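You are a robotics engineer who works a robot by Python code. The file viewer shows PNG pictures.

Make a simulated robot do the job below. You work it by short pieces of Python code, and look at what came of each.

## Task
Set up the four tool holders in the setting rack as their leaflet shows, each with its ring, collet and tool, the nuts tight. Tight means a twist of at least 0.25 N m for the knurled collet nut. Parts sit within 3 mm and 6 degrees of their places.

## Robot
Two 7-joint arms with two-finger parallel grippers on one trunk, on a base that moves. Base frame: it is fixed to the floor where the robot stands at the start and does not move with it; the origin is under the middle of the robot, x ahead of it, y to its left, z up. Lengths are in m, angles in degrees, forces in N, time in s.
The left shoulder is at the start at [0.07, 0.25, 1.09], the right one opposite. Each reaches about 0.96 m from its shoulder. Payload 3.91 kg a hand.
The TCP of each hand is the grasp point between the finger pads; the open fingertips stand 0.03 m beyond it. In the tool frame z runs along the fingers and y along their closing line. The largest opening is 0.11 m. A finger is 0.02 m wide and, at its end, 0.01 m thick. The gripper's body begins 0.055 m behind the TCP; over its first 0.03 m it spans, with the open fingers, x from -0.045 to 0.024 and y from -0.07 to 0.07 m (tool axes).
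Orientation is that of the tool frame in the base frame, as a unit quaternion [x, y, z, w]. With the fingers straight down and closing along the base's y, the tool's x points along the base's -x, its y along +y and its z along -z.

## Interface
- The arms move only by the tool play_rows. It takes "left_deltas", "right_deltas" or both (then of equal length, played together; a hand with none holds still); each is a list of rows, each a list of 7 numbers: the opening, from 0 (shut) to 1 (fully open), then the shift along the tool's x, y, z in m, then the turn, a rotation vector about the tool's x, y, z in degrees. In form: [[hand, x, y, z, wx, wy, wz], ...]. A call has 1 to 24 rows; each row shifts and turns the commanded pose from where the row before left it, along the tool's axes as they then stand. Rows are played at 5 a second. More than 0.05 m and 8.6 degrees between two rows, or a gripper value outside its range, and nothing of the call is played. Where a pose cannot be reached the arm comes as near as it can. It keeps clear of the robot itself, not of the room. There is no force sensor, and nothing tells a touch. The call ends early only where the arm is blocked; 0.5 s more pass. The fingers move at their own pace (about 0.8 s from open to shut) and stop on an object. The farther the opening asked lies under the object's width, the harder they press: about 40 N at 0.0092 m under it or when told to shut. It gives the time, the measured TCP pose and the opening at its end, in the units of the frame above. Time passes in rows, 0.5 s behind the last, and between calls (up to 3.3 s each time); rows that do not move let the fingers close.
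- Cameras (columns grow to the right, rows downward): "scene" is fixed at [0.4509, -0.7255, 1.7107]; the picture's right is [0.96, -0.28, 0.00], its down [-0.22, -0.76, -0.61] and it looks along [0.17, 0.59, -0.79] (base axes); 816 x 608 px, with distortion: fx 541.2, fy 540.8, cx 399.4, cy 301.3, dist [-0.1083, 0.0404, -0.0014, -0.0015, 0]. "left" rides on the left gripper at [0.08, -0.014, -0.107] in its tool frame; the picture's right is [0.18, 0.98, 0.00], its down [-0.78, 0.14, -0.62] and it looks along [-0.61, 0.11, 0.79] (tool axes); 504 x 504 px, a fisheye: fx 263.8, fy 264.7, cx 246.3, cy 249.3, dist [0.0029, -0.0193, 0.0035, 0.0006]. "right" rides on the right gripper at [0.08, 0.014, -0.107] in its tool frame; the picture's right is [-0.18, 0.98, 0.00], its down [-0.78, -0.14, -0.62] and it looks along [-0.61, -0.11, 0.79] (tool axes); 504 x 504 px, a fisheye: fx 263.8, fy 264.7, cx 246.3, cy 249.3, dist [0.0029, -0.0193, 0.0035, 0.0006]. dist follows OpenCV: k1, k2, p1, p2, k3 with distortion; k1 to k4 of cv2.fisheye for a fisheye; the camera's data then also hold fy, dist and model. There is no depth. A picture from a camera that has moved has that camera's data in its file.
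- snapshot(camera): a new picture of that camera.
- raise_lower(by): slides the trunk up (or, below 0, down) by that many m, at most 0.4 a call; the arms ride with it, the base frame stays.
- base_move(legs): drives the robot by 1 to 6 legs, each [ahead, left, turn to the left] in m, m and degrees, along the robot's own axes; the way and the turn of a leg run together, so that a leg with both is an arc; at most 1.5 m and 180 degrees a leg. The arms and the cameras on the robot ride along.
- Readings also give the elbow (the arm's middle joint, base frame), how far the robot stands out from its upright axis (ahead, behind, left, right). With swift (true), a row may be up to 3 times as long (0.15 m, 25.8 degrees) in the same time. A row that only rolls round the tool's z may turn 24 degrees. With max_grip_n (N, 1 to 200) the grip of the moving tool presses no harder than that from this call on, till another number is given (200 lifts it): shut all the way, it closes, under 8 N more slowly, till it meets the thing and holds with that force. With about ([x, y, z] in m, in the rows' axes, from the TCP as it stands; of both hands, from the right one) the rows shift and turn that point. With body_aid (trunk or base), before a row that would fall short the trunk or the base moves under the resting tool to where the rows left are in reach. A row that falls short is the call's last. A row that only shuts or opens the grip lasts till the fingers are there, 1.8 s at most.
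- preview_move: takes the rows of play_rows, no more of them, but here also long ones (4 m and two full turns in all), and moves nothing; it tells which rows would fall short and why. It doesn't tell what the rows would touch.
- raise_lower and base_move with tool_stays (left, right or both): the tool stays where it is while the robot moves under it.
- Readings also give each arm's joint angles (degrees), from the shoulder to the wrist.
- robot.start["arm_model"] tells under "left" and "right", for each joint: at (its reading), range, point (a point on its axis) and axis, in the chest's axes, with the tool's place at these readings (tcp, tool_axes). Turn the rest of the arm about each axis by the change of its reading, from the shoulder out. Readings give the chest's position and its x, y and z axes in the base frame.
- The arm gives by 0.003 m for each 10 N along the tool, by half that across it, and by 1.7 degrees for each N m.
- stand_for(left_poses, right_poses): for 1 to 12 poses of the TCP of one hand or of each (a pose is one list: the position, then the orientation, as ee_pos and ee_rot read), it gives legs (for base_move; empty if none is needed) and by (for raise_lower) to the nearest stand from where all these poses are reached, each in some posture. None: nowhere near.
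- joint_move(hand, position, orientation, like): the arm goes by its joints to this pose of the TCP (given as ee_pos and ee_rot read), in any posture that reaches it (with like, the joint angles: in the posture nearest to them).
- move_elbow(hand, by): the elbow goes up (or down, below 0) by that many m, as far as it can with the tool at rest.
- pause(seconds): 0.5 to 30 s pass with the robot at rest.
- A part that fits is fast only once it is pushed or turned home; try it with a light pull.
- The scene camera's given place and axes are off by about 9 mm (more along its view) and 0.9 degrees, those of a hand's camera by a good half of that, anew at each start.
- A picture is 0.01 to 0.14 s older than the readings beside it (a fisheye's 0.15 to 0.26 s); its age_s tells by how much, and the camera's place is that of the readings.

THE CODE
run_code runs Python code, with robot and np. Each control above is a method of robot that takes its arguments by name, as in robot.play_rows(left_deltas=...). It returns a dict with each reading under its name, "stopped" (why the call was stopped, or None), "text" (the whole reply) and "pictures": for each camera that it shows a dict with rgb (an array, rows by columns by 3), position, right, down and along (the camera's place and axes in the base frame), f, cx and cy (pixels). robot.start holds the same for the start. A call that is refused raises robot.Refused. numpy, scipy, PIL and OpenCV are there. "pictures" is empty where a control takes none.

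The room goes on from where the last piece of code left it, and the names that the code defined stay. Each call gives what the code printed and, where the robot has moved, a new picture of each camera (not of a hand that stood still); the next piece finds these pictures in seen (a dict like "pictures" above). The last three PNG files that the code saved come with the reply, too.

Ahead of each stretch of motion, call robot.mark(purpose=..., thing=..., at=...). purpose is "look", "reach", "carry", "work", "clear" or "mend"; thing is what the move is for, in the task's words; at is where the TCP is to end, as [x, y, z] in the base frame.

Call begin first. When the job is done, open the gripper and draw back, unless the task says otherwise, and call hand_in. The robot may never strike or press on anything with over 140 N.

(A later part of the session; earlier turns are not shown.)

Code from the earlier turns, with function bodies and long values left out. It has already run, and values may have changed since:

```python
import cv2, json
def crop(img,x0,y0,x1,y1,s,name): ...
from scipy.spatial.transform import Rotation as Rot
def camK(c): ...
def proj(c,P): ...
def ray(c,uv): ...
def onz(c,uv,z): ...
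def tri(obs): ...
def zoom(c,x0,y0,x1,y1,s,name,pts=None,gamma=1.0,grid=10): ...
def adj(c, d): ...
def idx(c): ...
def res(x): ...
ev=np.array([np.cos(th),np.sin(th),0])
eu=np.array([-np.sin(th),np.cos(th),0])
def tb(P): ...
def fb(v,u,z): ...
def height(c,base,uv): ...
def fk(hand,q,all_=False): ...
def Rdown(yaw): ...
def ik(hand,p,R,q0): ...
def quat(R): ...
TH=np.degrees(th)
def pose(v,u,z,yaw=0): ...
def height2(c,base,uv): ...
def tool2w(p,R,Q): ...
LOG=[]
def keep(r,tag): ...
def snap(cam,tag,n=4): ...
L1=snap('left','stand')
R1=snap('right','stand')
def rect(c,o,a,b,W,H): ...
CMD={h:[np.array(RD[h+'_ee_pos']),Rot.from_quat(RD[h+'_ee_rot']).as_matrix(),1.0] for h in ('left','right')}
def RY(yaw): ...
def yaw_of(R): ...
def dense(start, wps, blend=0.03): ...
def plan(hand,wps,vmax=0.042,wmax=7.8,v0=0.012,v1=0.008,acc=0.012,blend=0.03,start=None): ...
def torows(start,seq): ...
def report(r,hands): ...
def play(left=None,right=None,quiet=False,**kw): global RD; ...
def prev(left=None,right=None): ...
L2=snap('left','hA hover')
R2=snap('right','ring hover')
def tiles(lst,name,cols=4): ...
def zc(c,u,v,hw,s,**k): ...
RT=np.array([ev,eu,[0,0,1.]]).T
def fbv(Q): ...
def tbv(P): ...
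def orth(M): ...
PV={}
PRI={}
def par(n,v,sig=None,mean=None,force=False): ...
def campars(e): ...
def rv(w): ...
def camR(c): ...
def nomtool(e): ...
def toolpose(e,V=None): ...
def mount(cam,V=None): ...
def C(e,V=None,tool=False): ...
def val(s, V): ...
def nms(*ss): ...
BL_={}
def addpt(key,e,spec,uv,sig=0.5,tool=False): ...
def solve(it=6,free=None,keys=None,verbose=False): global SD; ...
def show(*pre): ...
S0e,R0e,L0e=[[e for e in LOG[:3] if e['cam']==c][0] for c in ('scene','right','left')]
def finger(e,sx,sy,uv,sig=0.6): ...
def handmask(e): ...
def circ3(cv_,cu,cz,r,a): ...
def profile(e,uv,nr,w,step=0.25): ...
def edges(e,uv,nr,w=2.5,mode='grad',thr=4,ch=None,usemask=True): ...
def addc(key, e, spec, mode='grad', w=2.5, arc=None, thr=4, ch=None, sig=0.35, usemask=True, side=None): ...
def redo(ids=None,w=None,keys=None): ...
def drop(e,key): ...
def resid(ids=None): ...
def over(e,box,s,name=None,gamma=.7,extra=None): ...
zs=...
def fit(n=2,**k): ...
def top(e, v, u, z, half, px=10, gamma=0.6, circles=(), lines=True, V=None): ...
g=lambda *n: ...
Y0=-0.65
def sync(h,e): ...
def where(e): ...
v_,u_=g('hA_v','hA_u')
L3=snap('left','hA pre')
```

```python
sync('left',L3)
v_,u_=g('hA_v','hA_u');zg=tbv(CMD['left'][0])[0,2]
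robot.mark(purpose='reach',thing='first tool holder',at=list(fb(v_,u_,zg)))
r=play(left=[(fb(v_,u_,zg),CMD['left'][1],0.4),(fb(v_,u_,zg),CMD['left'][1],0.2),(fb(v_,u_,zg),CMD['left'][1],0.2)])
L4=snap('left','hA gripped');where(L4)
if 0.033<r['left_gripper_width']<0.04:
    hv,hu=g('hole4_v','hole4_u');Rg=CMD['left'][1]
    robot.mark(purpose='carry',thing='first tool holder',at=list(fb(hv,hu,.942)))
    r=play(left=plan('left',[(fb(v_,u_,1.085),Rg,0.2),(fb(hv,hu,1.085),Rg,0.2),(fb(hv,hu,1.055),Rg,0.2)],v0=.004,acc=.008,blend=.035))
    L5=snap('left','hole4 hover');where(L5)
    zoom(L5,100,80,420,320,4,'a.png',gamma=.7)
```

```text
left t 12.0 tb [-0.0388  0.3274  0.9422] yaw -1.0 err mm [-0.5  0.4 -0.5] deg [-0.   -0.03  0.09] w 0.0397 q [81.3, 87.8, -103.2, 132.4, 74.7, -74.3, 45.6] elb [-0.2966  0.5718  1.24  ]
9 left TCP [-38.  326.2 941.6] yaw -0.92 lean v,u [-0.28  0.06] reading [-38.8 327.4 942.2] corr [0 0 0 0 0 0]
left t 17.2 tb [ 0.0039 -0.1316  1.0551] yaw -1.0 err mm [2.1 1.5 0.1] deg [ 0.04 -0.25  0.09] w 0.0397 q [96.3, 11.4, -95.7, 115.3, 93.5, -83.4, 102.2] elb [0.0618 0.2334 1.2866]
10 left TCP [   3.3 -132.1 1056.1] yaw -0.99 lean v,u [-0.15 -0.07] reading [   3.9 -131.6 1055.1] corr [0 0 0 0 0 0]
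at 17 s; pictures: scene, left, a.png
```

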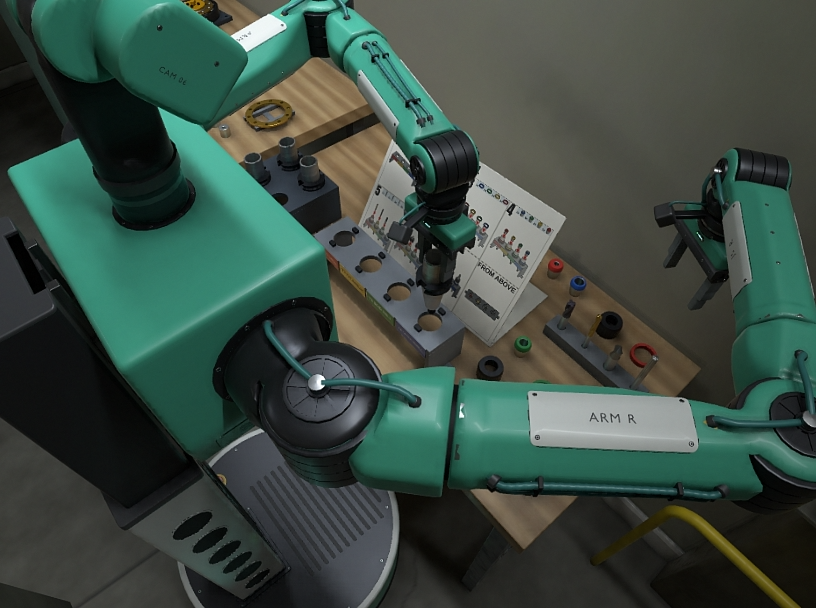

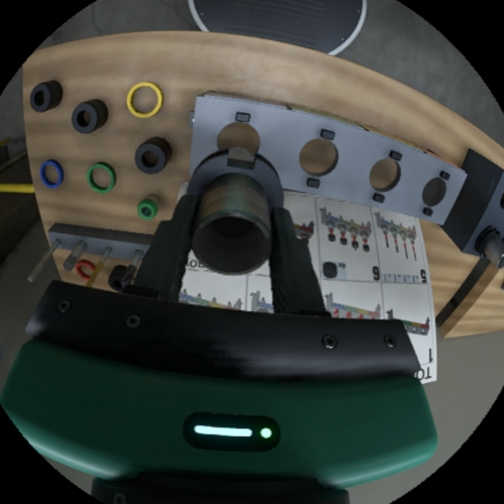

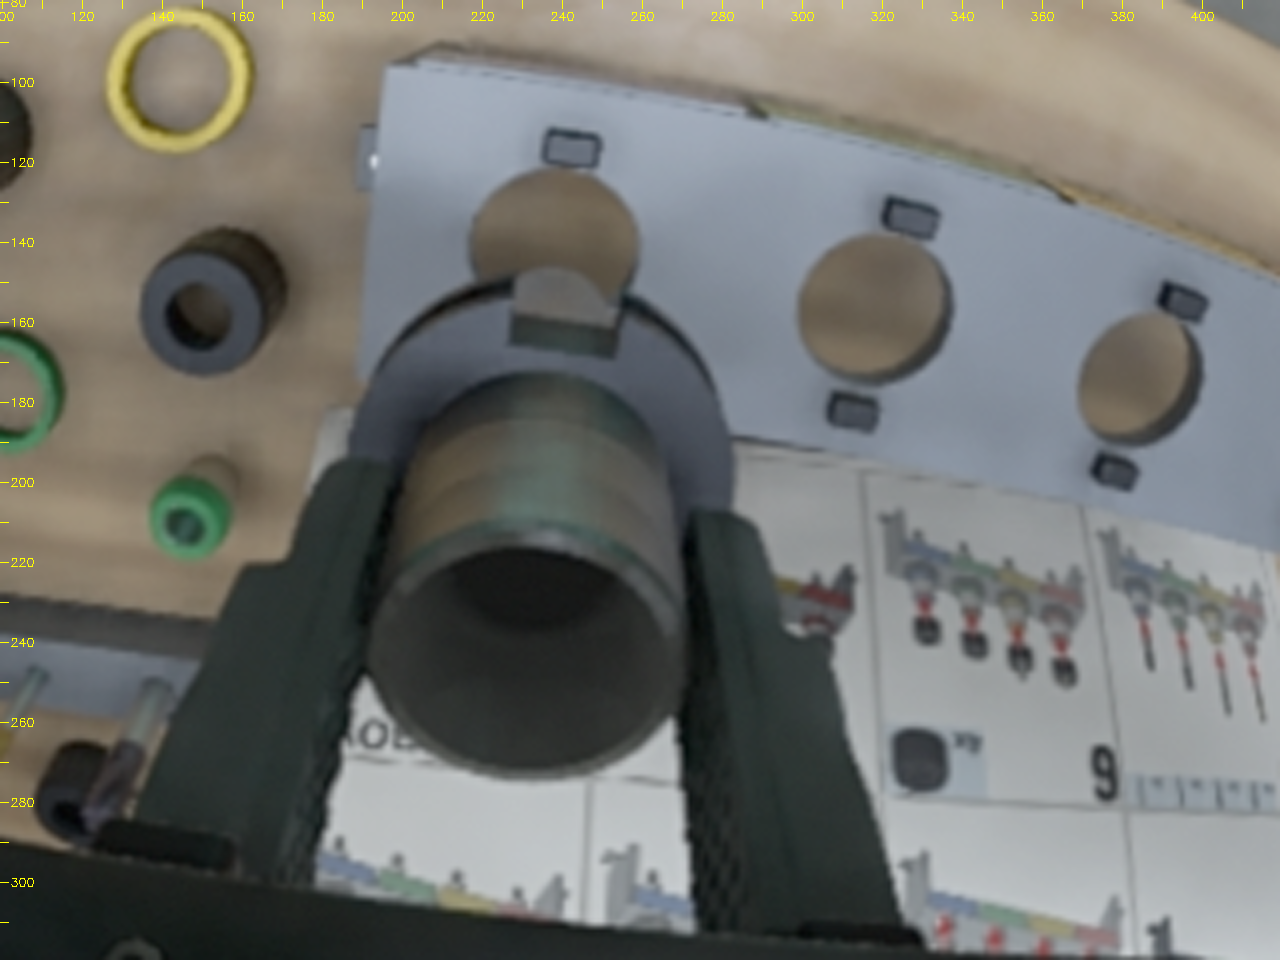

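```python
def holes(e,l):
    for i in l:
        addc(f'hole{i}',e,(f'hole{i}_v',f'hole{i}_u','zr','rhole'),mode='+',ch=(-0.3,0.2,1.0),w=3,arc=ARC.get((e['id'],i)))
ARC={(L5['id'],4):(85,275)}
holes(L5,(1,2,3,4))
def heldc(e,key,off,r,zsig=0.0007,**kw):
    # a circle of the held part, first guess: off (tool axes)
    p,R=toolpose(e);q=tbv(p+R@np.array(off))[0];n=f"H{e['id']}{key}"
    par(n+'_v',q[0],force=True);par(n+'_u',q[1],force=True);par(n+'_z',q[2],zsig,force=True)
    addc('held'+key,e,(n+'_v',n+'_u',n+'_z',r),**kw);return n
def intool(e,n):
    p,R=toolpose(e);return R.T@(fbv(g(n+'_v',n+'_u',n+'_z'))[0]-p)
def local(e,n=2,extra=(),**kw):
    ks=lambda:[k for k in BL_ if k[0]==e['id']]
    fr=[n_ for n_ in PV if n_.startswith(f"e{e['id']}_") or n_.startswith(f"H{e['id']}")]+list(extra)
    for i in range(n): solve(3,free=set(fr),keys=ks());redo([e['id']],**kw)
    solve(4,free=set(fr),keys=ks())
n4=heldc(L4,'b',(0,0,.002),'rbore',mode='+',w=3,thr=3);holes(L4,(1,));addc('boreD',L4,('hD_v','hD_u','zh','rbore'),mode='+',w=3)
n5=heldc(L5,'b',(0,0,.002),'rbore',mode='+',w=3,thr=3)
local(L4);local(L5);fit(1)
show('hole',n4,n5,'z');resid([9,10]);where(L4);where(L5);print(intool(L4,n4)*1000,intool(L5,n5)*1000)
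over(L5,(150,90,470,300),4,'a.png')
tiles([top(L5,*g(n5+'_v',n5+'_u'),PV[n5+'_z']-.046,.04,6,circles=(.0315,.02)),top(L5,*g('hole4_v','hole4_u'),PV['zr']+.007,.04,6)],'b.png',2)
```

```text
hole1_v=5.54(0.39) hole1_u=136.42(0.23) hole2_v=4.38(0.41) hole2_u=46.46(0.24) hole3_v=3.27(0.43) hole3_u=-43.50(0.24) hole4_v=2.18(0.45) hole4_u=-133.42(0.27)
H9b_v=-37.41(0.41) H9b_u=326.29(0.23) H9b_z=938.55(0.50)
H10b_v=2.59(0.45) H10b_u=-132.03(0.28) H10b_z=1056.33(0.53)
zr=875.59(0.53) zh=937.94(0.51) zt=789.00(0.00) zs=875.67(1.03) zl=1041.71(1.12) zring=784.37(1.66) zfl=894.00(0.00)
10:hole1 n33 0.17; 10:hole2 n40 0.16; 10:hole3 n48 0.20; 10:hole4 n25 0.26; 9:heldb n36 0.18; 9:hole1 n44 0.16; 9:boreD n48 0.17; 10:heldb n32 0.70; 
9 left TCP [-38.5 326.3 942. ] yaw -0.97 lean v,u [-0.29  0.06] reading [-38.8 327.4 942.2] corr [-0.49 -0.09  0.34 -0.07  0.14 -0.75]
10 left TCP [   3.6 -132.  1055.8] yaw -0.99 lean v,u [-0.14 -0.03] reading [   3.9 -131.6 1055.1] corr [ 0.2   0.16 -0.25  0.67  0.01 -0.  ]
[-1.0751  0.0034  3.4085] [ 0.9865 -0.0236 -0.4974]
at 17 s; pictures: a.png, b.png
```

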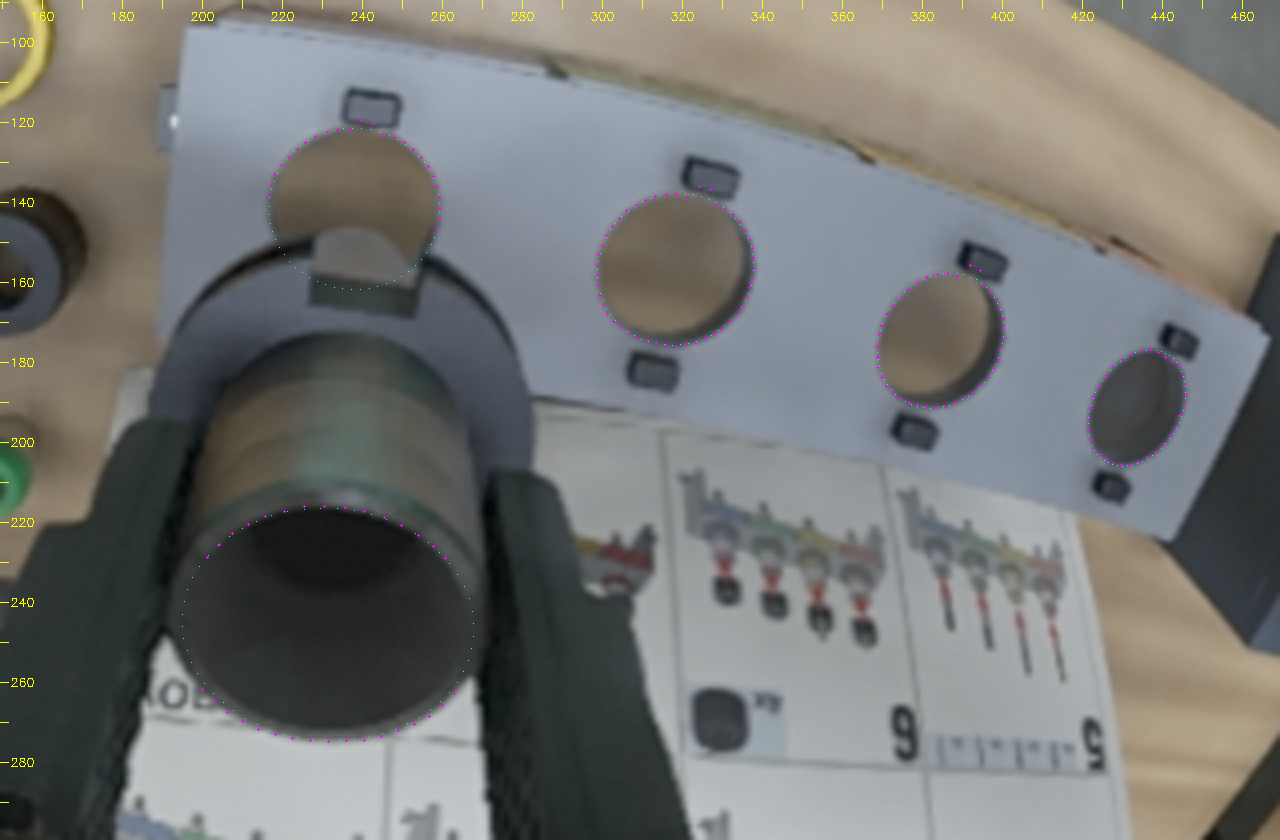

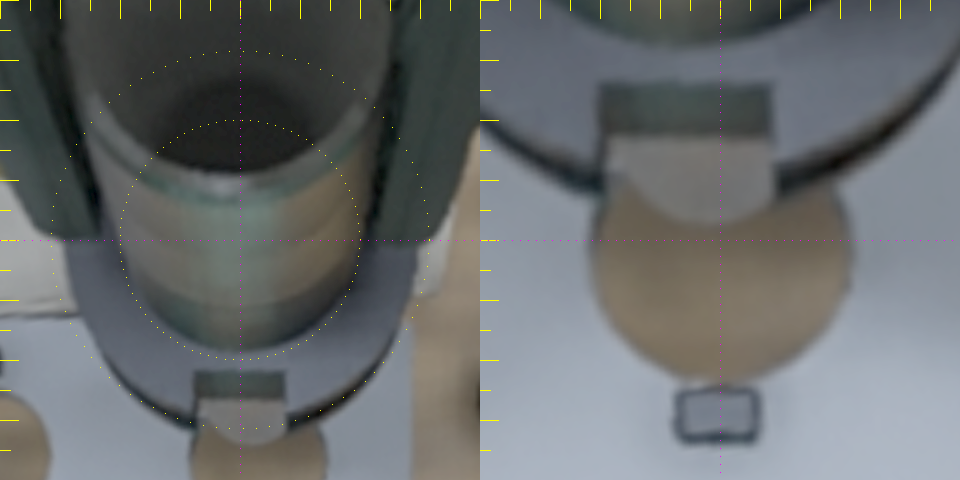

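```python
drop(L5,'heldb');fit(1);show('hole','z','mleft');print(intool(L4,n4)*1000)
def shiftimg(a,b,box):
    x0,y0,x1,y1=box;A=cv2.cvtColor(a['rgb'],cv2.COLOR_RGB2GRAY).astype(np.float32);B=cv2.cvtColor(b['rgb'],cv2.COLOR_RGB2GRAY).astype(np.float32)
    hp=lambda I:I-cv2.GaussianBlur(I,(0,0),3)
    m=cv2.matchTemplate(hp(B)[y0-6:y1+6,x0-6:x1+6],hp(A)[y0:y1,x0:x1],cv2.TM_CCOEFF_NORMED);j,i=np.unravel_index(m.argmax(),m.shape)
    sub=lambda a,b,c:0.5*(a-c)/(a-2*b+c)
    if 0<i<12 and 0<j<12: return i-6+sub(*m[j,i-1:i+2]),j-6+sub(*m[j-1:j+2,i]),m.max()
    return i-6,j-6,m.max()
print(shiftimg(L4,L5,(220,162,262,185)),shiftimg(L4,L5,(205,205,262,235)))
sync('left',L5);off=intool(L4,n4)
Rg=toolpose(L4)[1];Rg=Rg  # same lean and yaw as at the grasp keeps the holder upright and its slot in line
def tcpfor(v,u,z,R,off): return fb(v,u,z)-R@np.array(off)
hv,hu=g('hole4_v','hole4_u')
r=play(left=plan('left',[(tcpfor(hv,hu,1.02,Rg,off),Rg,0.2),(tcpfor(hv,hu,PV['zh']+.013,Rg,off),Rg,0.2)],vmax=.028,acc=.008,v1=.004))
L6=snap('left','hole4 low');holes(L6,(3,2));n6=heldc(L6,'b',off,'rbore',zsig=.0003,mode='+',w=1.5,thr=3,side=('near',110));local(L6);where(L6);show(n6,'hole4')
tiles([zoom(L6,170,120,310,290,5,None,gamma=.7),top(L6,*g('hole4_v','hole4_u'),PV['zr']+.01,.045,7,circles=(.0315,.02))],'a.png',2)
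```

```text
hole1_v=4.87(0.41) hole1_u=136.49(0.23) hole2_v=3.74(0.43) hole2_u=46.51(0.24) hole3_v=2.66(0.44) hole3_u=-43.47(0.24) hole4_v=1.58(0.47) hole4_u=-133.43(0.27)
zr=877.09(0.61) zh=939.37(0.58) zt=789.00(0.00) zs=877.16(1.07) zl=1043.19(1.16) zring=785.99(1.69) zfl=894.00(0.00)
mleft0=7.35(0.11) mleft1=-2.12(0.25) mleft2=11.14(0.65) mleft3=-5.73(1.05) mleft4=-3.92(0.75) mleft5=9.76(0.66)
[-0.5036 -0.0554  2.1948]
(np.float64(-0.007515910547226667), np.float64(0.202312633395195), np.float32(0.8754079)) (np.float64(-4.267476707696915), np.float64(2.6512894332408905), np.float32(0.5205534))
left t 18.9 tb [ 0.0024 -0.1327  0.9553] yaw -1.0 err mm [1.3 0.7 0.7] deg [ 0.06 -0.29 -0.05] w 0.0397 q [89.0, 9.9, -104.0, 113.6, 83.0, -77.4, 103.4] elb [0.0658 0.2223 1.2319]
11 left TCP [   1.3 -132.1  955. ] yaw -0.99 lean v,u [-0.02  0.1 ] reading [   2.4 -132.7  955.3] corr [-0.26  0.98  1.14  3.02  1.01 -0.07]
H11b_v=2.51(0.24) H11b_u=-132.11(0.19) H11b_z=951.71(0.29)
hole4_v=1.58(0.00) hole4_u=-133.43(0.00)
at 19 s; pictures: scene, left, a.png
```

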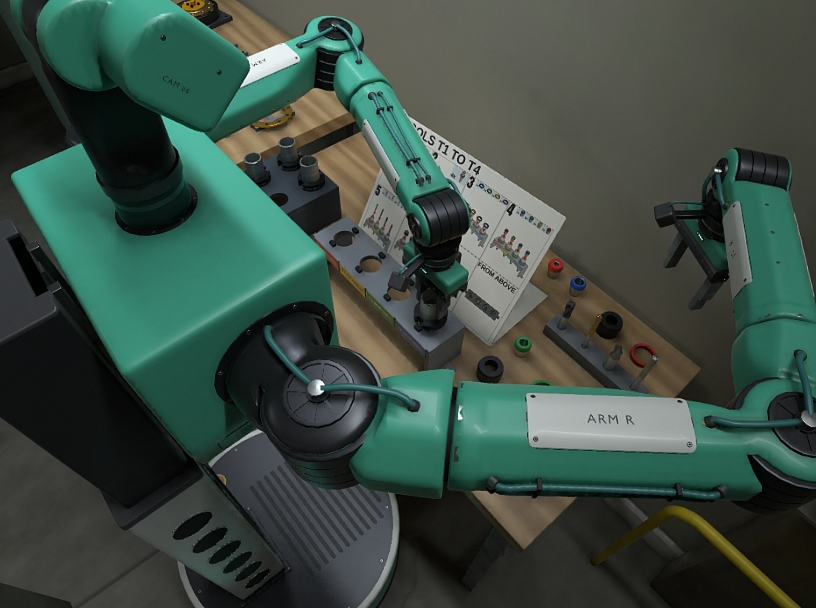

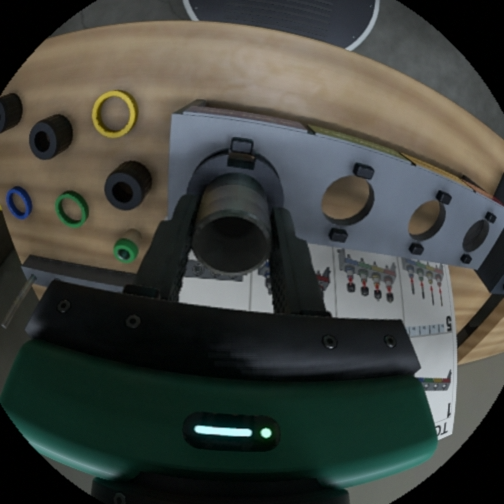

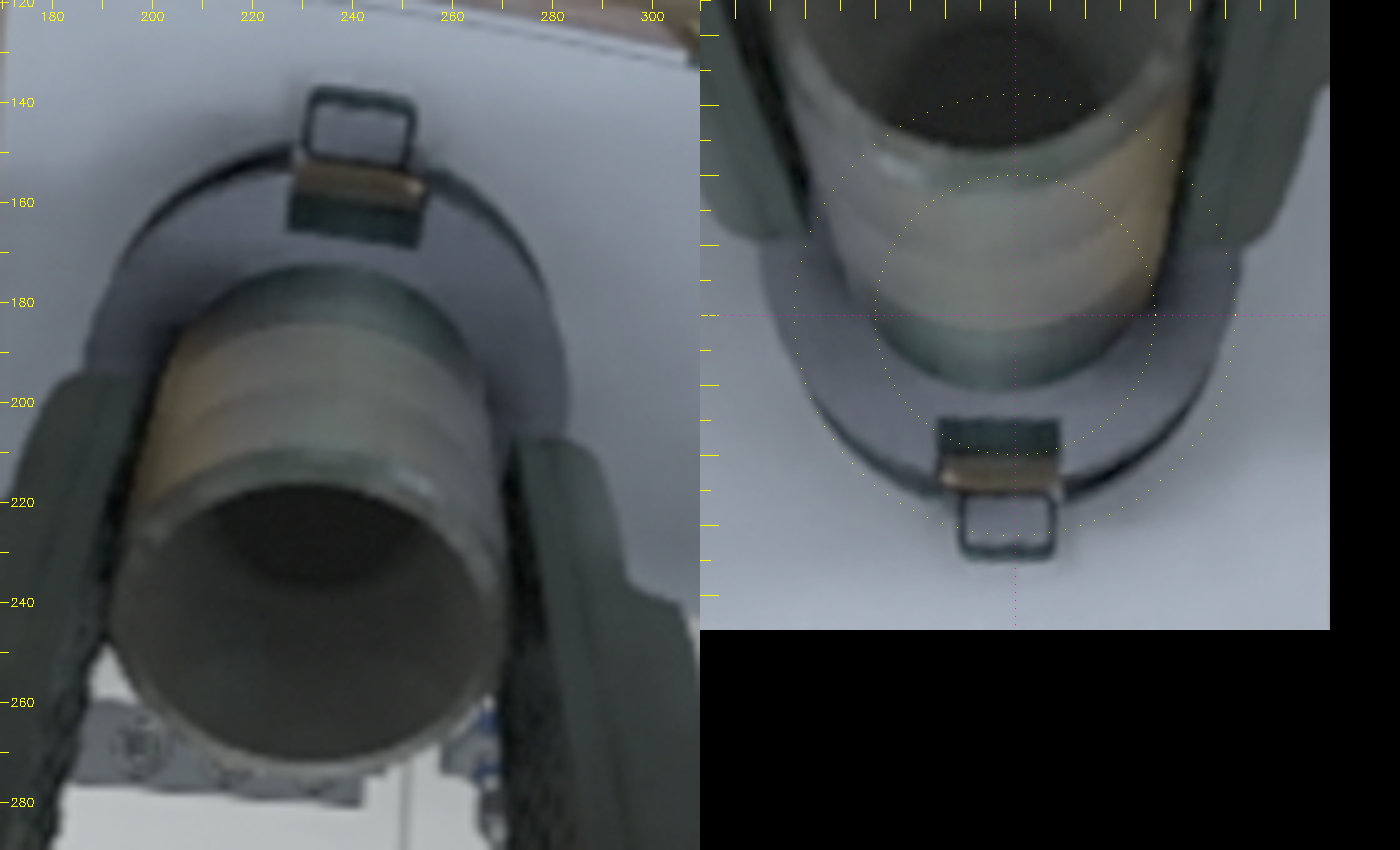

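```python
holes(L6,(1,))
par('rackd_v',-.043);par('rackd_u',-.183)
fit(2);show('hole','z','mleft','rh');resid([11])
for e in (L0e,L1,L2,L3,L4,L5,L6): where(e)
over(L6,(300,150,504,270),7,'a.png')
```

```text
hole1_v=5.12(0.37) hole1_u=136.33(0.22) hole2_v=3.95(0.38) hole2_u=46.31(0.21) hole3_v=2.83(0.39) hole3_u=-43.65(0.20) hole4_v=1.73(0.42) hole4_u=-133.75(0.24)
zr=876.29(0.53) zh=939.04(0.51) zt=789.00(0.00) zs=876.62(1.03) zl=1042.57(1.12) zring=785.61(1.65) zfl=894.00(0.00)
mleft0=7.26(0.10) mleft1=-2.14(0.24) mleft2=11.15(0.58) mleft3=-6.08(1.01) mleft4=-2.96(0.67) mleft5=10.30(0.58)
rhole=22.61(0.04)
11:hole3 n47 0.17; 11:hole2 n48 0.19; 11:heldb n16 0.10; 11:hole1 n35 0.22; 
2 left TCP [  47.7  362.2 1154.5] yaw -22.38 lean v,u [-0.18 -0.01] reading [  48.   361.9 1154.3] corr [-0.28 -0.25  0.11  0.07  1.12 -0.35]
3 left TCP [ 127.6  194.5 1315.2] yaw 0.10 lean v,u [-0.06 -0.2 ] reading [ 129.4  195.4 1315.1] corr [ 0.45 -0.4  -0.24 -1.72 -2.02  0.11]
6 left TCP [ -44.6  321.8 1020.1] yaw 0.16 lean v,u [-0.    0.26] reading [ -43.9  321.1 1020.9] corr [ 0.05  0.17 -0.66  0.16  0.38 -0.1 ]
8 left TCP [-38.2 325.9 942.3] yaw -1.10 lean v,u [-0.25  0.07] reading [-38.5 325.7 942.5] corr [ 0.04  0.38  0.24 -0.13 -0.14  0.63]
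9 left TCP [-38.5 326.4 941.7] yaw -0.97 lean v,u [-0.3   0.07] reading [-38.8 327.4 942.2] corr [-0.53 -0.01  0.1   0.01  0.34 -0.77]
10 left TCP [   3.6 -132.3 1055.8] yaw -1.00 lean v,u [-0.12 -0.13] reading [   3.9 -131.6 1055.1] corr [ 0.31 -0.12 -0.25 -0.73 -0.85 -0.16]
11 left TCP [   1.3 -132.6  954.7] yaw -0.98 lean v,u [-0.02  0.07] reading [   2.4 -132.7  955.3] corr [-0.13  0.48  0.82  2.55  0.85  0.13]
at 19 s; pictures: a.png
```

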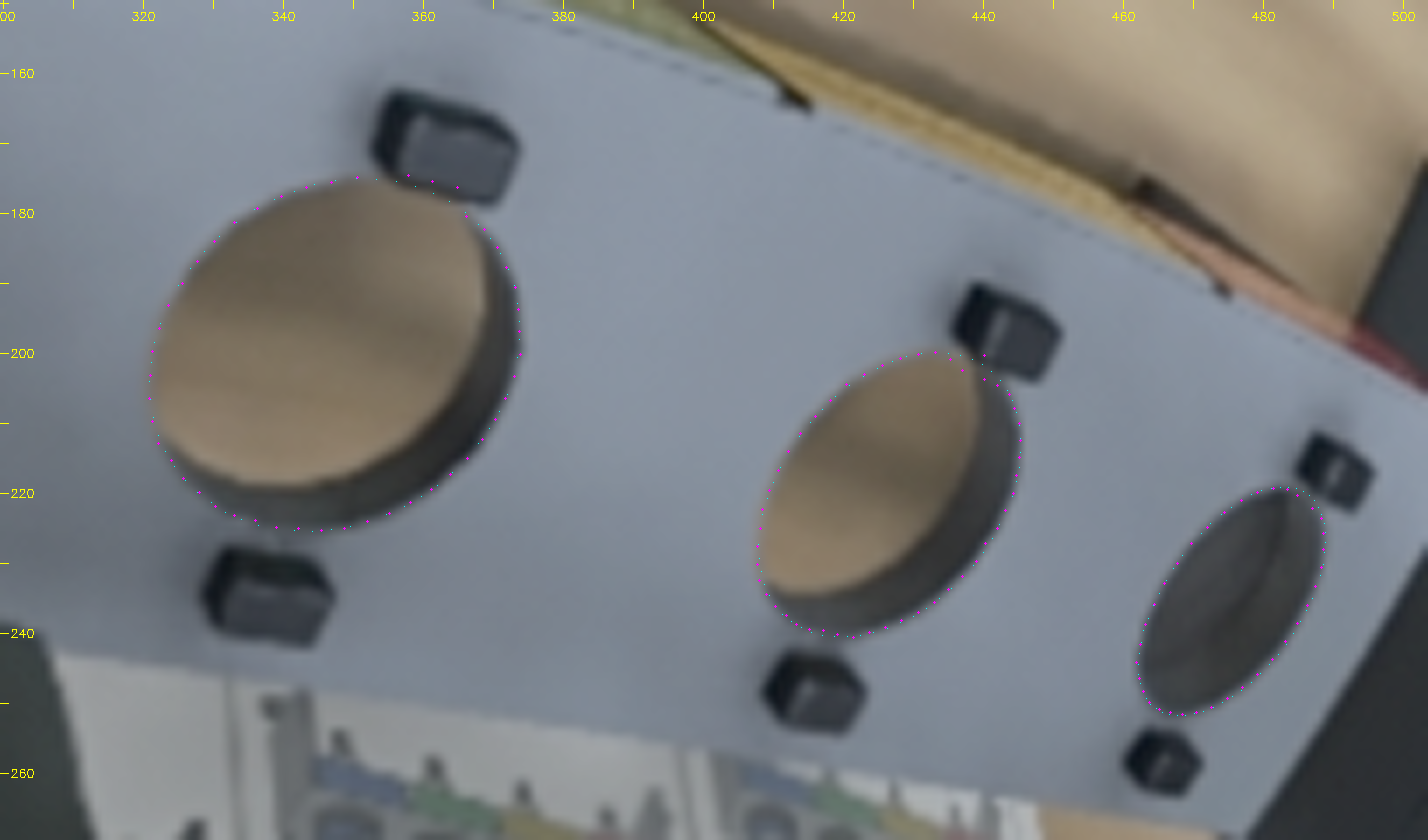

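```python
SIGP,SIGR=0.0004,0.0018
for n in PRI:
    if n[0]=='e' and n[1].isdigit(): PRI[n]=(0,SIGP if int(n[-1])<3 else SIGR)
def addread(e):
    def f(V): return (toolpose(e,V)[0]-e['p'])/0.0005
    f.sc=3;BL_[(e['id'],'read')]=(campars(e)[6:9],f)
for e in LOG:
    if e['cam']!='scene' and e['tag']!='stand': addread(e)
def rel(h,dv=0,du=0,dz=0,g_=None,dyaw=0):
    p,R,g0=CMD[h];return (p+(dv*ev+du*eu+np.array([0,0,dz]))/1000,Rot.from_euler('z',dyaw,degrees=True).as_matrix()@R,g0 if g_ is None else g_)
r=play(left=plan('left',[rel('left',-.5,-.8,-3),rel('left',-.5,-.8,-14.2)],vmax=.005,v0=.004,v1=.002))
L7=snap('left','hole4 seat');addread(L7);holes(L7,(3,2,1));n7=heldc(L7,'b',off,'rbore',zsig=.0003,mode='+',w=1.5,thr=3,side=('near',110));local(L7);where(L7);show(n7,'hole4','zh')
tiles([zoom(L7,170,120,310,290,5,None,gamma=.7),top(L7,*g('hole4_v','hole4_u'),PV['zr']+.01,.045,7,circles=(.0315,.02))],'a.png',2)
```

```text
left t 20.0 tb [ 0.0023 -0.1328  0.9435] yaw -1.0 err mm [1.7 1.3 3.1] deg [ 0.04 -0.18 -0.05] w 0.0397 q [87.8, 9.6, -104.9, 112.9, 81.8, -76.8, 103.3] elb [0.0652 0.2206 1.2205]
12 left TCP [   0.8 -134.   941.8] yaw -0.90 lean v,u [-0.23 -0.16] reading [   2.3 -132.8  943.5] corr [ 0.07 -0.63 -0.58 -3.73 -0.53  0.14]
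H12b_v=1.14(0.27) H12b_u=-133.99(0.19) H12b_z=940.07(0.28)
hole4_v=1.73(0.00) hole4_u=-133.75(0.00)
zh=939.04(0.00)
at 20 s; pictures: scene, left, a.png
```

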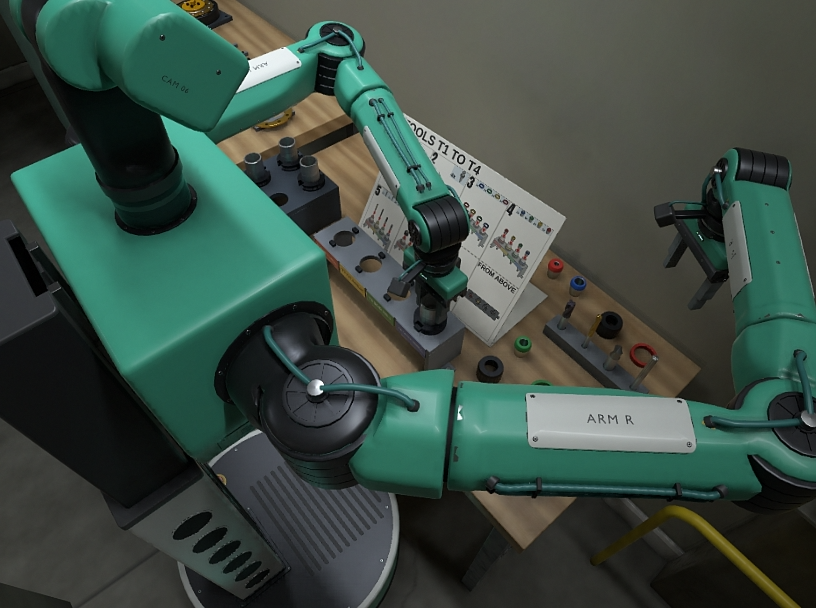

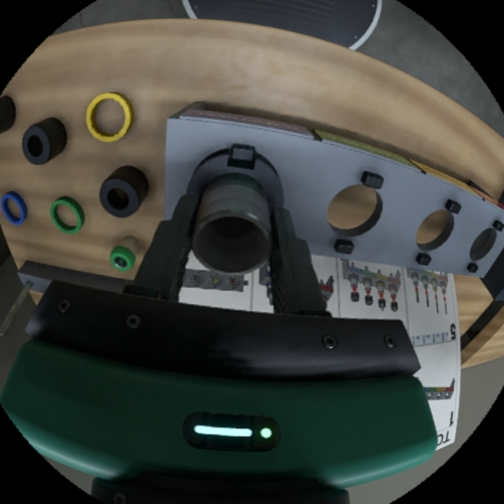

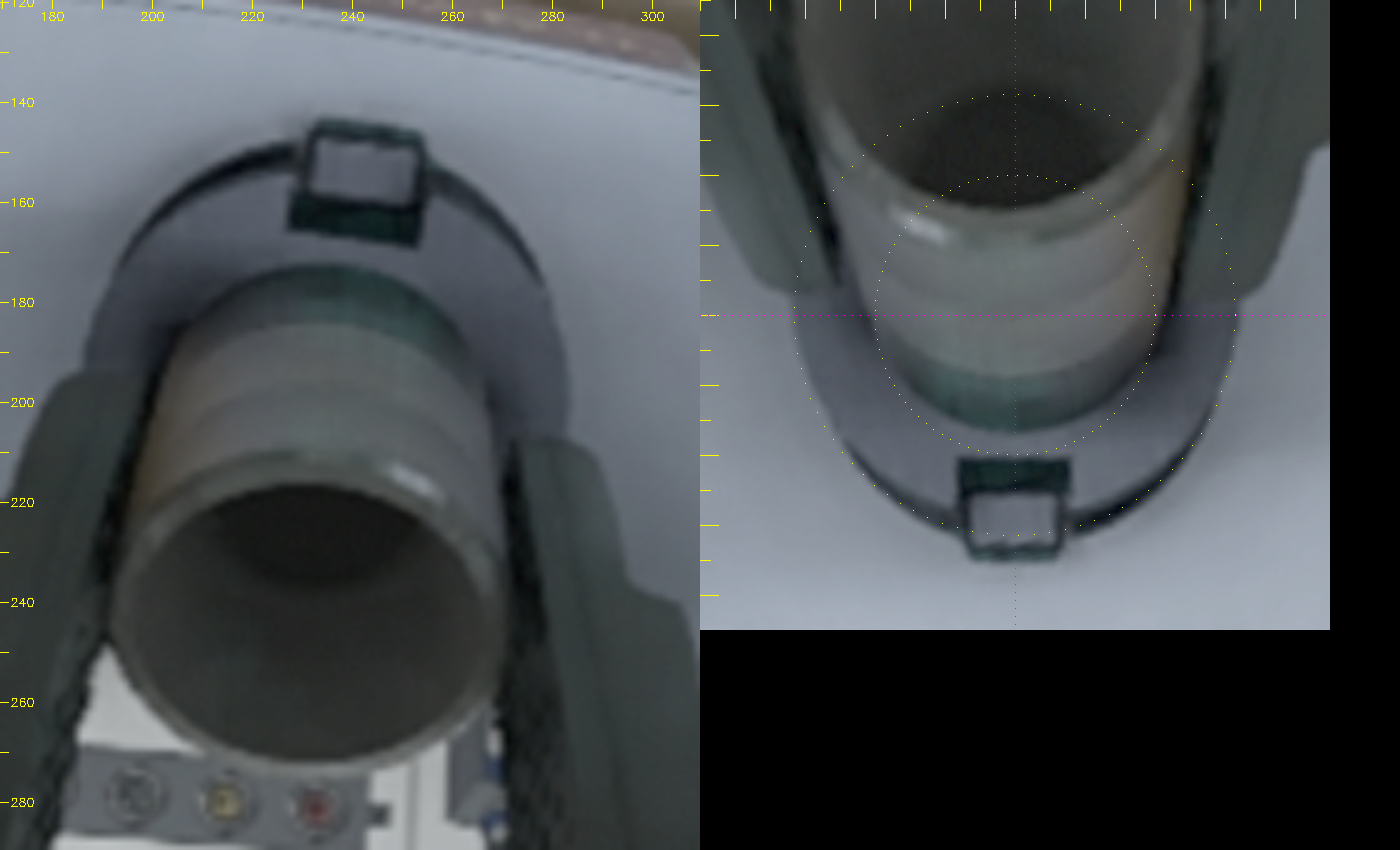

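```python
SIGP,SIGR=0.0005,0.0025
for n in PRI:
    if n[0]=='e' and n[1].isdigit(): PRI[n]=(0,SIGP if int(n[-1])<3 else SIGR)
_snap=snap
def snap(cam,tag,n=4):
    e=_snap(cam,tag,n)
    if cam!='scene': addread(e)
    return e
def cur(h): return tbv(CMD[h][0])[0]
def hold(h,g_,n=2): return [(CMD[h][0],CMD[h][1],g_)]*n
def cat(h,first,wps,**k): return first+plan(h,wps,start=first[-1],**k)
def next_holder(k,name):
    c=cur('left');v_,u_=g(f'h{k}_v',f'h{k}_u')
    robot.mark(purpose='clear',thing='tool holder',at=list(fb(c[0],c[1],1.0)))
    play(left=[rel('left',dz=0.5,g_=.55),rel('left',dz=1.5,g_=.55)],quiet=True)
    robot.mark(purpose='reach',thing=name,at=list(fb(v_,u_,.942)))
    play(left=plan('left',[(fb(c[0],c[1],1.015),RY(Y0),.55),(fb(v_,u_,1.015),RY(Y0),.55),(fb(v_,u_,.942),RY(Y0),.55)],blend=.03,v1=.006))
    e=snap('left',f'h{k} pre');return e
L8=next_holder('B','second tool holder')
for k in 'BC': addc('bore'+k,L8,(f'h{k}_v',f'h{k}_u','zh','rbore'),mode='+',w=4,thr=4)
holes(L8,(1,));local(L8,w=2);where(L8);resid([L8['id']]);show('hB')
over(L8,(0,60,440,320),3,'a.png')
```

```text
left t 25.3 tb [0.0516 0.3271 0.9431] yaw -0.4 err mm [-0.7  1.3  1.1] deg [-0.2  -0.16  0.22] w 0.0608 q [84.2, 76.5, -104.6, 118.6, 78.7, -72.6, 43.3] elb [-0.2227  0.5593  1.2475]
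13 left TCP [ 50.5 326.6 942.2] yaw -0.47 lean v,u [ 0.04 -0.21] reading [ 51.6 327.1 943.1] corr [-0.26 -0.6  -0.7  -0.56  1.72  0.03]
13:read n3 1.37; 13:boreB n39 0.21; 13:boreC n48 0.22; 13:hole1 n20 0.08; 
hB_v=52.26(0.00) hB_u=325.85(0.00)
at 25 s; pictures: scene, left, a.png
```

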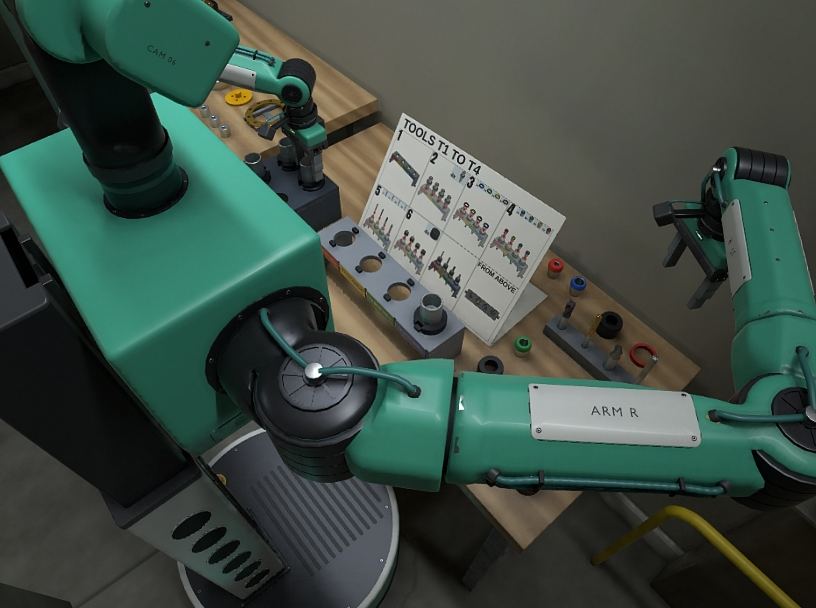

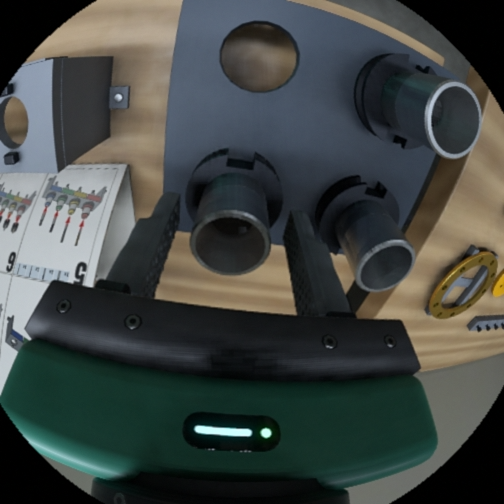

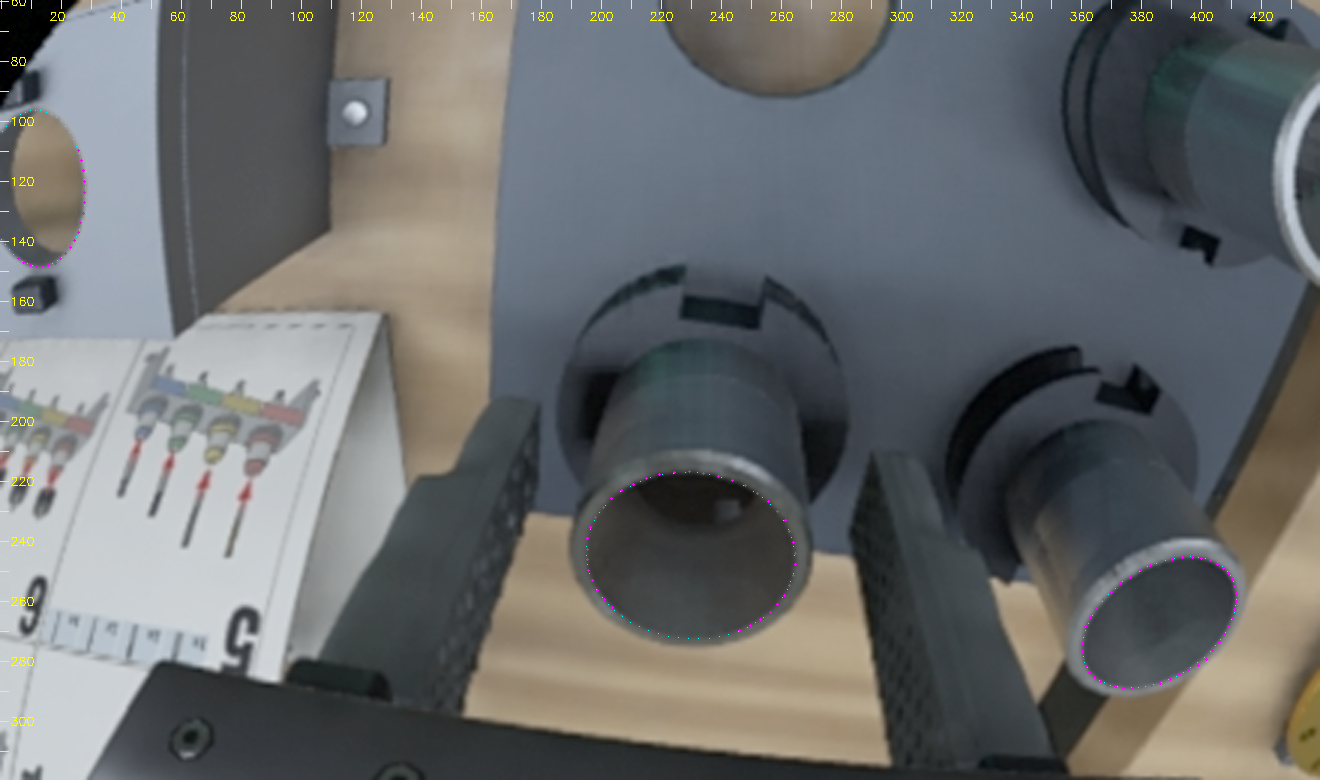

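```python
def carry_holder(e,k,i,name,comp=(-1,-1)):
    global off
    sync('left',e);v_,u_=g(f'h{k}_v',f'h{k}_u');zg=cur('left')[2];Rg=CMD['left'][1]
    robot.mark(purpose='reach',thing=name,at=list(fb(v_,u_,zg)))
    P=fb(v_-.0005,u_,zg)
    r=play(left=[(P,Rg,0.4),(P,Rg,0.2),(P,Rg,0.2)])
    assert 0.037<r['left_gripper_width']<0.042
    e2=snap('left',f'h{k} gripped');n=heldc(e2,'b',(-.0005,0,zg-PV['zh']),'rbore',zsig=.0003,mode='+',w=2,thr=3,side=('near',110));local(e2);off=intool(e2,n);print('off',off*1000)
    hv,hu=g(f'hole{i}_v',f'hole{i}_u');hv+=comp[0]/1000;hu+=comp[1]/1000
    robot.mark(purpose='carry',thing=name,at=list(fb(hv,hu,.942)))
    E=tcpfor(hv,hu,PV['zh']+.013,Rg,off)
    r=play(left=plan('left',[(fb(v_,u_,1.09),Rg,0.2),(np.r_[E[:2],1.09],Rg,0.2),(E,Rg,0.2)],v0=.004,v1=.004,acc=.007,blend=.035))
    e3=snap('left',f'hole{i} low');return e3,Rg
def check_holder(e,i,hl=(),bl=()):
    holes(e,hl)
    for j in bl: addc(f'rb{j}',e,(f'hole{j}_v',f'hole{j}_u','zh2','rbore'),mode='+',w=3,thr=4)
    n=heldc(e,'b',off,'rbore',zsig=.0003,mode='+',w=1.5,thr=3,side=('near',110));local(e,extra=['zh2'] if bl else []);where(e);resid([e['id']])
    d=np.array([PV[f'hole{i}_v']-PV[n+'_v'],PV[f'hole{i}_u']-PV[n+'_u'],PV['zh']-PV[n+'_z']])*1000;print('to go',d,'zh2',PV['zh2'])
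    tiles([zoom(e,170,120,310,290,4,None,gamma=.7),top(e,*g(f'hole{i}_v',f'hole{i}_u'),PV['zr']+.01,.045,7,circles=(.0315,.02))],'a.png',2)
    return d
par('zh2',PV['zh'])
L9,Rg=carry_holder(L8,'B',3,'second tool holder')
d=check_holder(L9,3,(1,2),(4,))
```

```text
left t 26.2 tb [0.0513 0.3259 0.943 ] yaw -0.4 err mm [-0.5  0.   0.8] deg [-0.03 -0.04  0.03] w 0.0399 q [84.2, 76.3, -104.6, 118.5, 78.7, -72.8, 43.5] elb [-0.2174  0.5559  1.2425]
off [-1.0353  0.0935  3.4962]
left t 30.7 tb [ 0.0019 -0.0451  0.9536] yaw -0.4 err mm [ 1.1 -0.4 -1.9] deg [0.4  0.16 0.03] w 0.0399 q [86.2, 23.5, -104.0, 122.5, 78.3, -79.0, 100.0] elb [0.0378 0.3135 1.221 ]
15 left TCP [  1.7 -45.7 954.6] yaw -0.69 lean v,u [0.18 0.37] reading [  1.9 -45.1 953.6] corr [ 0.9   0.6   0.27  4.73 -1.67 -4.11]
15:read n3 0.87; 15:hole1 n47 0.19; 15:hole2 n43 0.44; 15:rb4 n21 2.24; 15:heldb n22 0.26; 
to go [ -0.1149   2.0518 -11.8904] zh2 0.9392337302907506
at 31 s; pictures: scene, left, a.png
```

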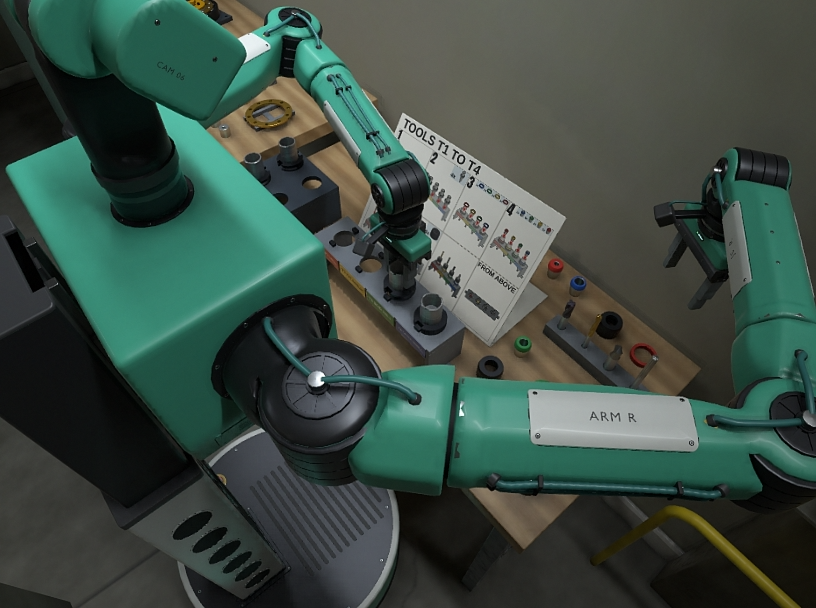

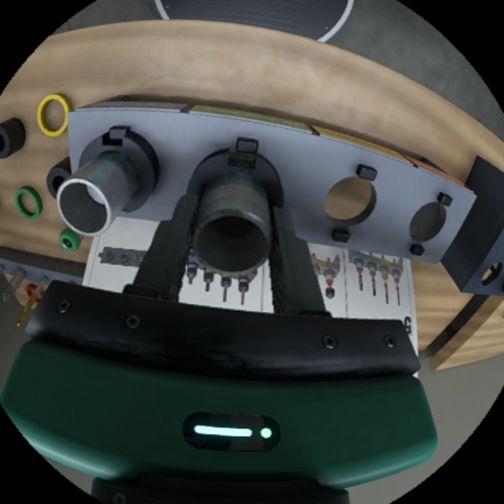

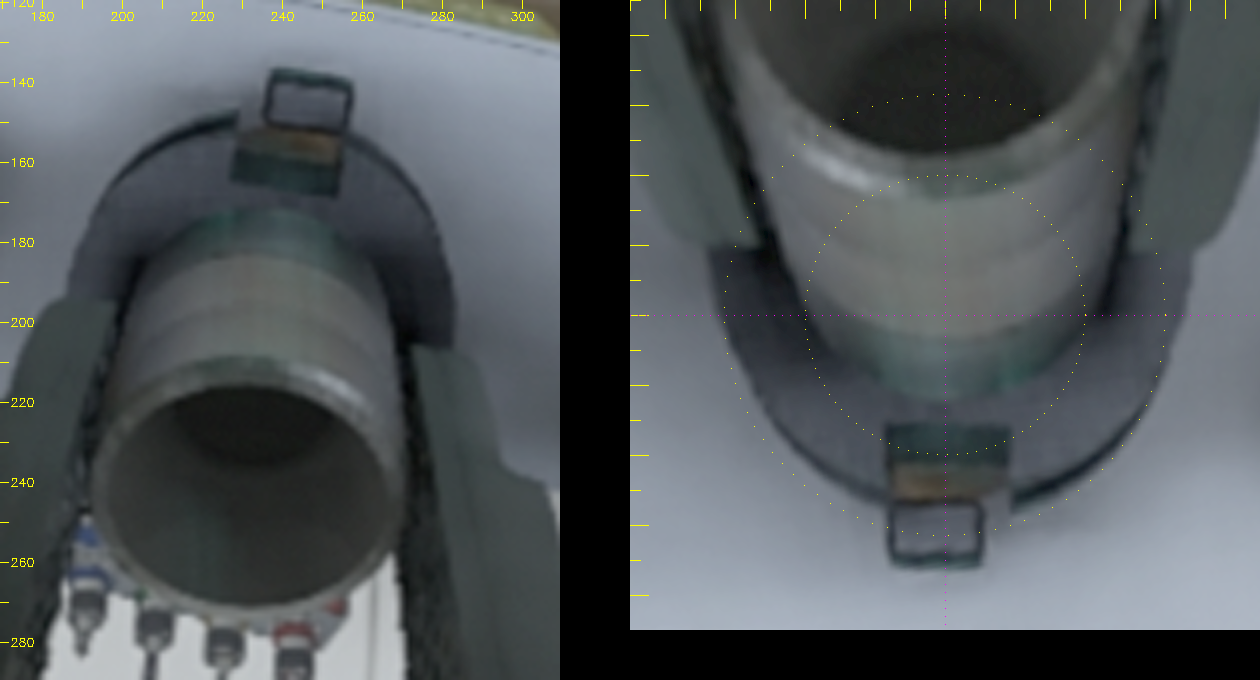

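```python
drop(L9,'rb4');local(L9);where(L9)
addc('rb4',L9,('hole4_v','hole4_u','zh2','rbore'),mode='+',w=5,thr=8);local(L9,extra=['zh2'],w=2);where(L9);resid([L9['id']]);show('zh','H15')
over(L9,(40,100,480,280),3,'a.png')
```

```text
15 left TCP [  2.  -45.5 954.4] yaw -0.60 lean v,u [0.18 0.35] reading [  1.9 -45.1 953.6] corr [ 1.12  0.88  0.12  4.53 -1.84 -2.44]
15 left TCP [  2.  -45.5 954.5] yaw -0.63 lean v,u [0.17 0.36] reading [  1.9 -45.1 953.6] corr [ 1.06  0.84  0.14  4.44 -1.56 -3.02]
15:read n3 0.52; 15:hole1 n46 0.17; 15:hole2 n41 0.39; 15:heldb n22 0.20; 15:rb4 n48 0.12; 
zh=939.04(0.00) zh2=934.57(0.47)
H15b_v=3.12(0.28) H15b_u=-45.55(0.19) H15b_z=950.92(0.28)
at 31 s; pictures: a.png
```

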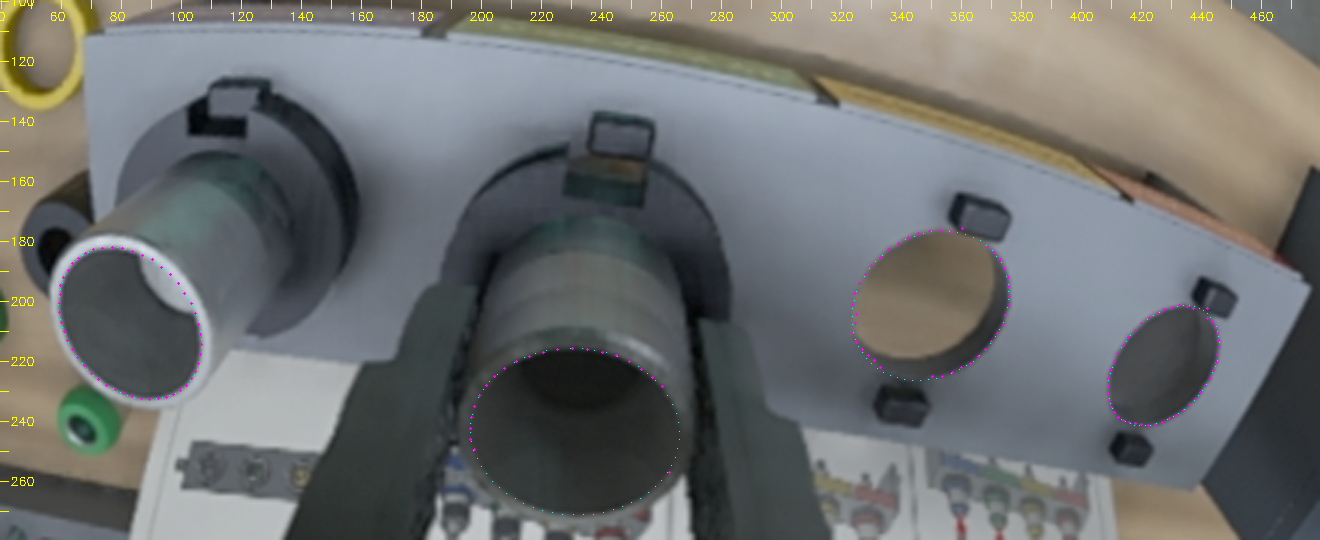

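```python
S2=snap('scene','two holders',8)
cS=C(S2)
ex=np.vstack([circ3(*g('hole4_v','hole4_u'),z,r_,np.linspace(0,6.28,40)) for z,r_ in ((.9346,.02),(.8885,.0315),(.8763,.0315))]+[circ3(*g('hC_v','hC_u'),z,r_,np.linspace(0,6.28,40)) for z,r_ in ((.939,.02),(.893,.0315),(.8766,.0315))])
a=over(S2,(405,285,460,340),10,extra=ex);b=over(S2,(262,125,317,180),10,extra=ex)
a2=zoom(S2,405,285,460,340,10,None,gamma=.6);b2=zoom(S2,262,125,317,180,10,None,gamma=.6)
tiles([a,b,a2,b2],'a.png',2)
over(L9,(40,110,180,250),8,'b.png',extra=ex)
```

```text
at 31 s; pictures: a.png, b.png
```

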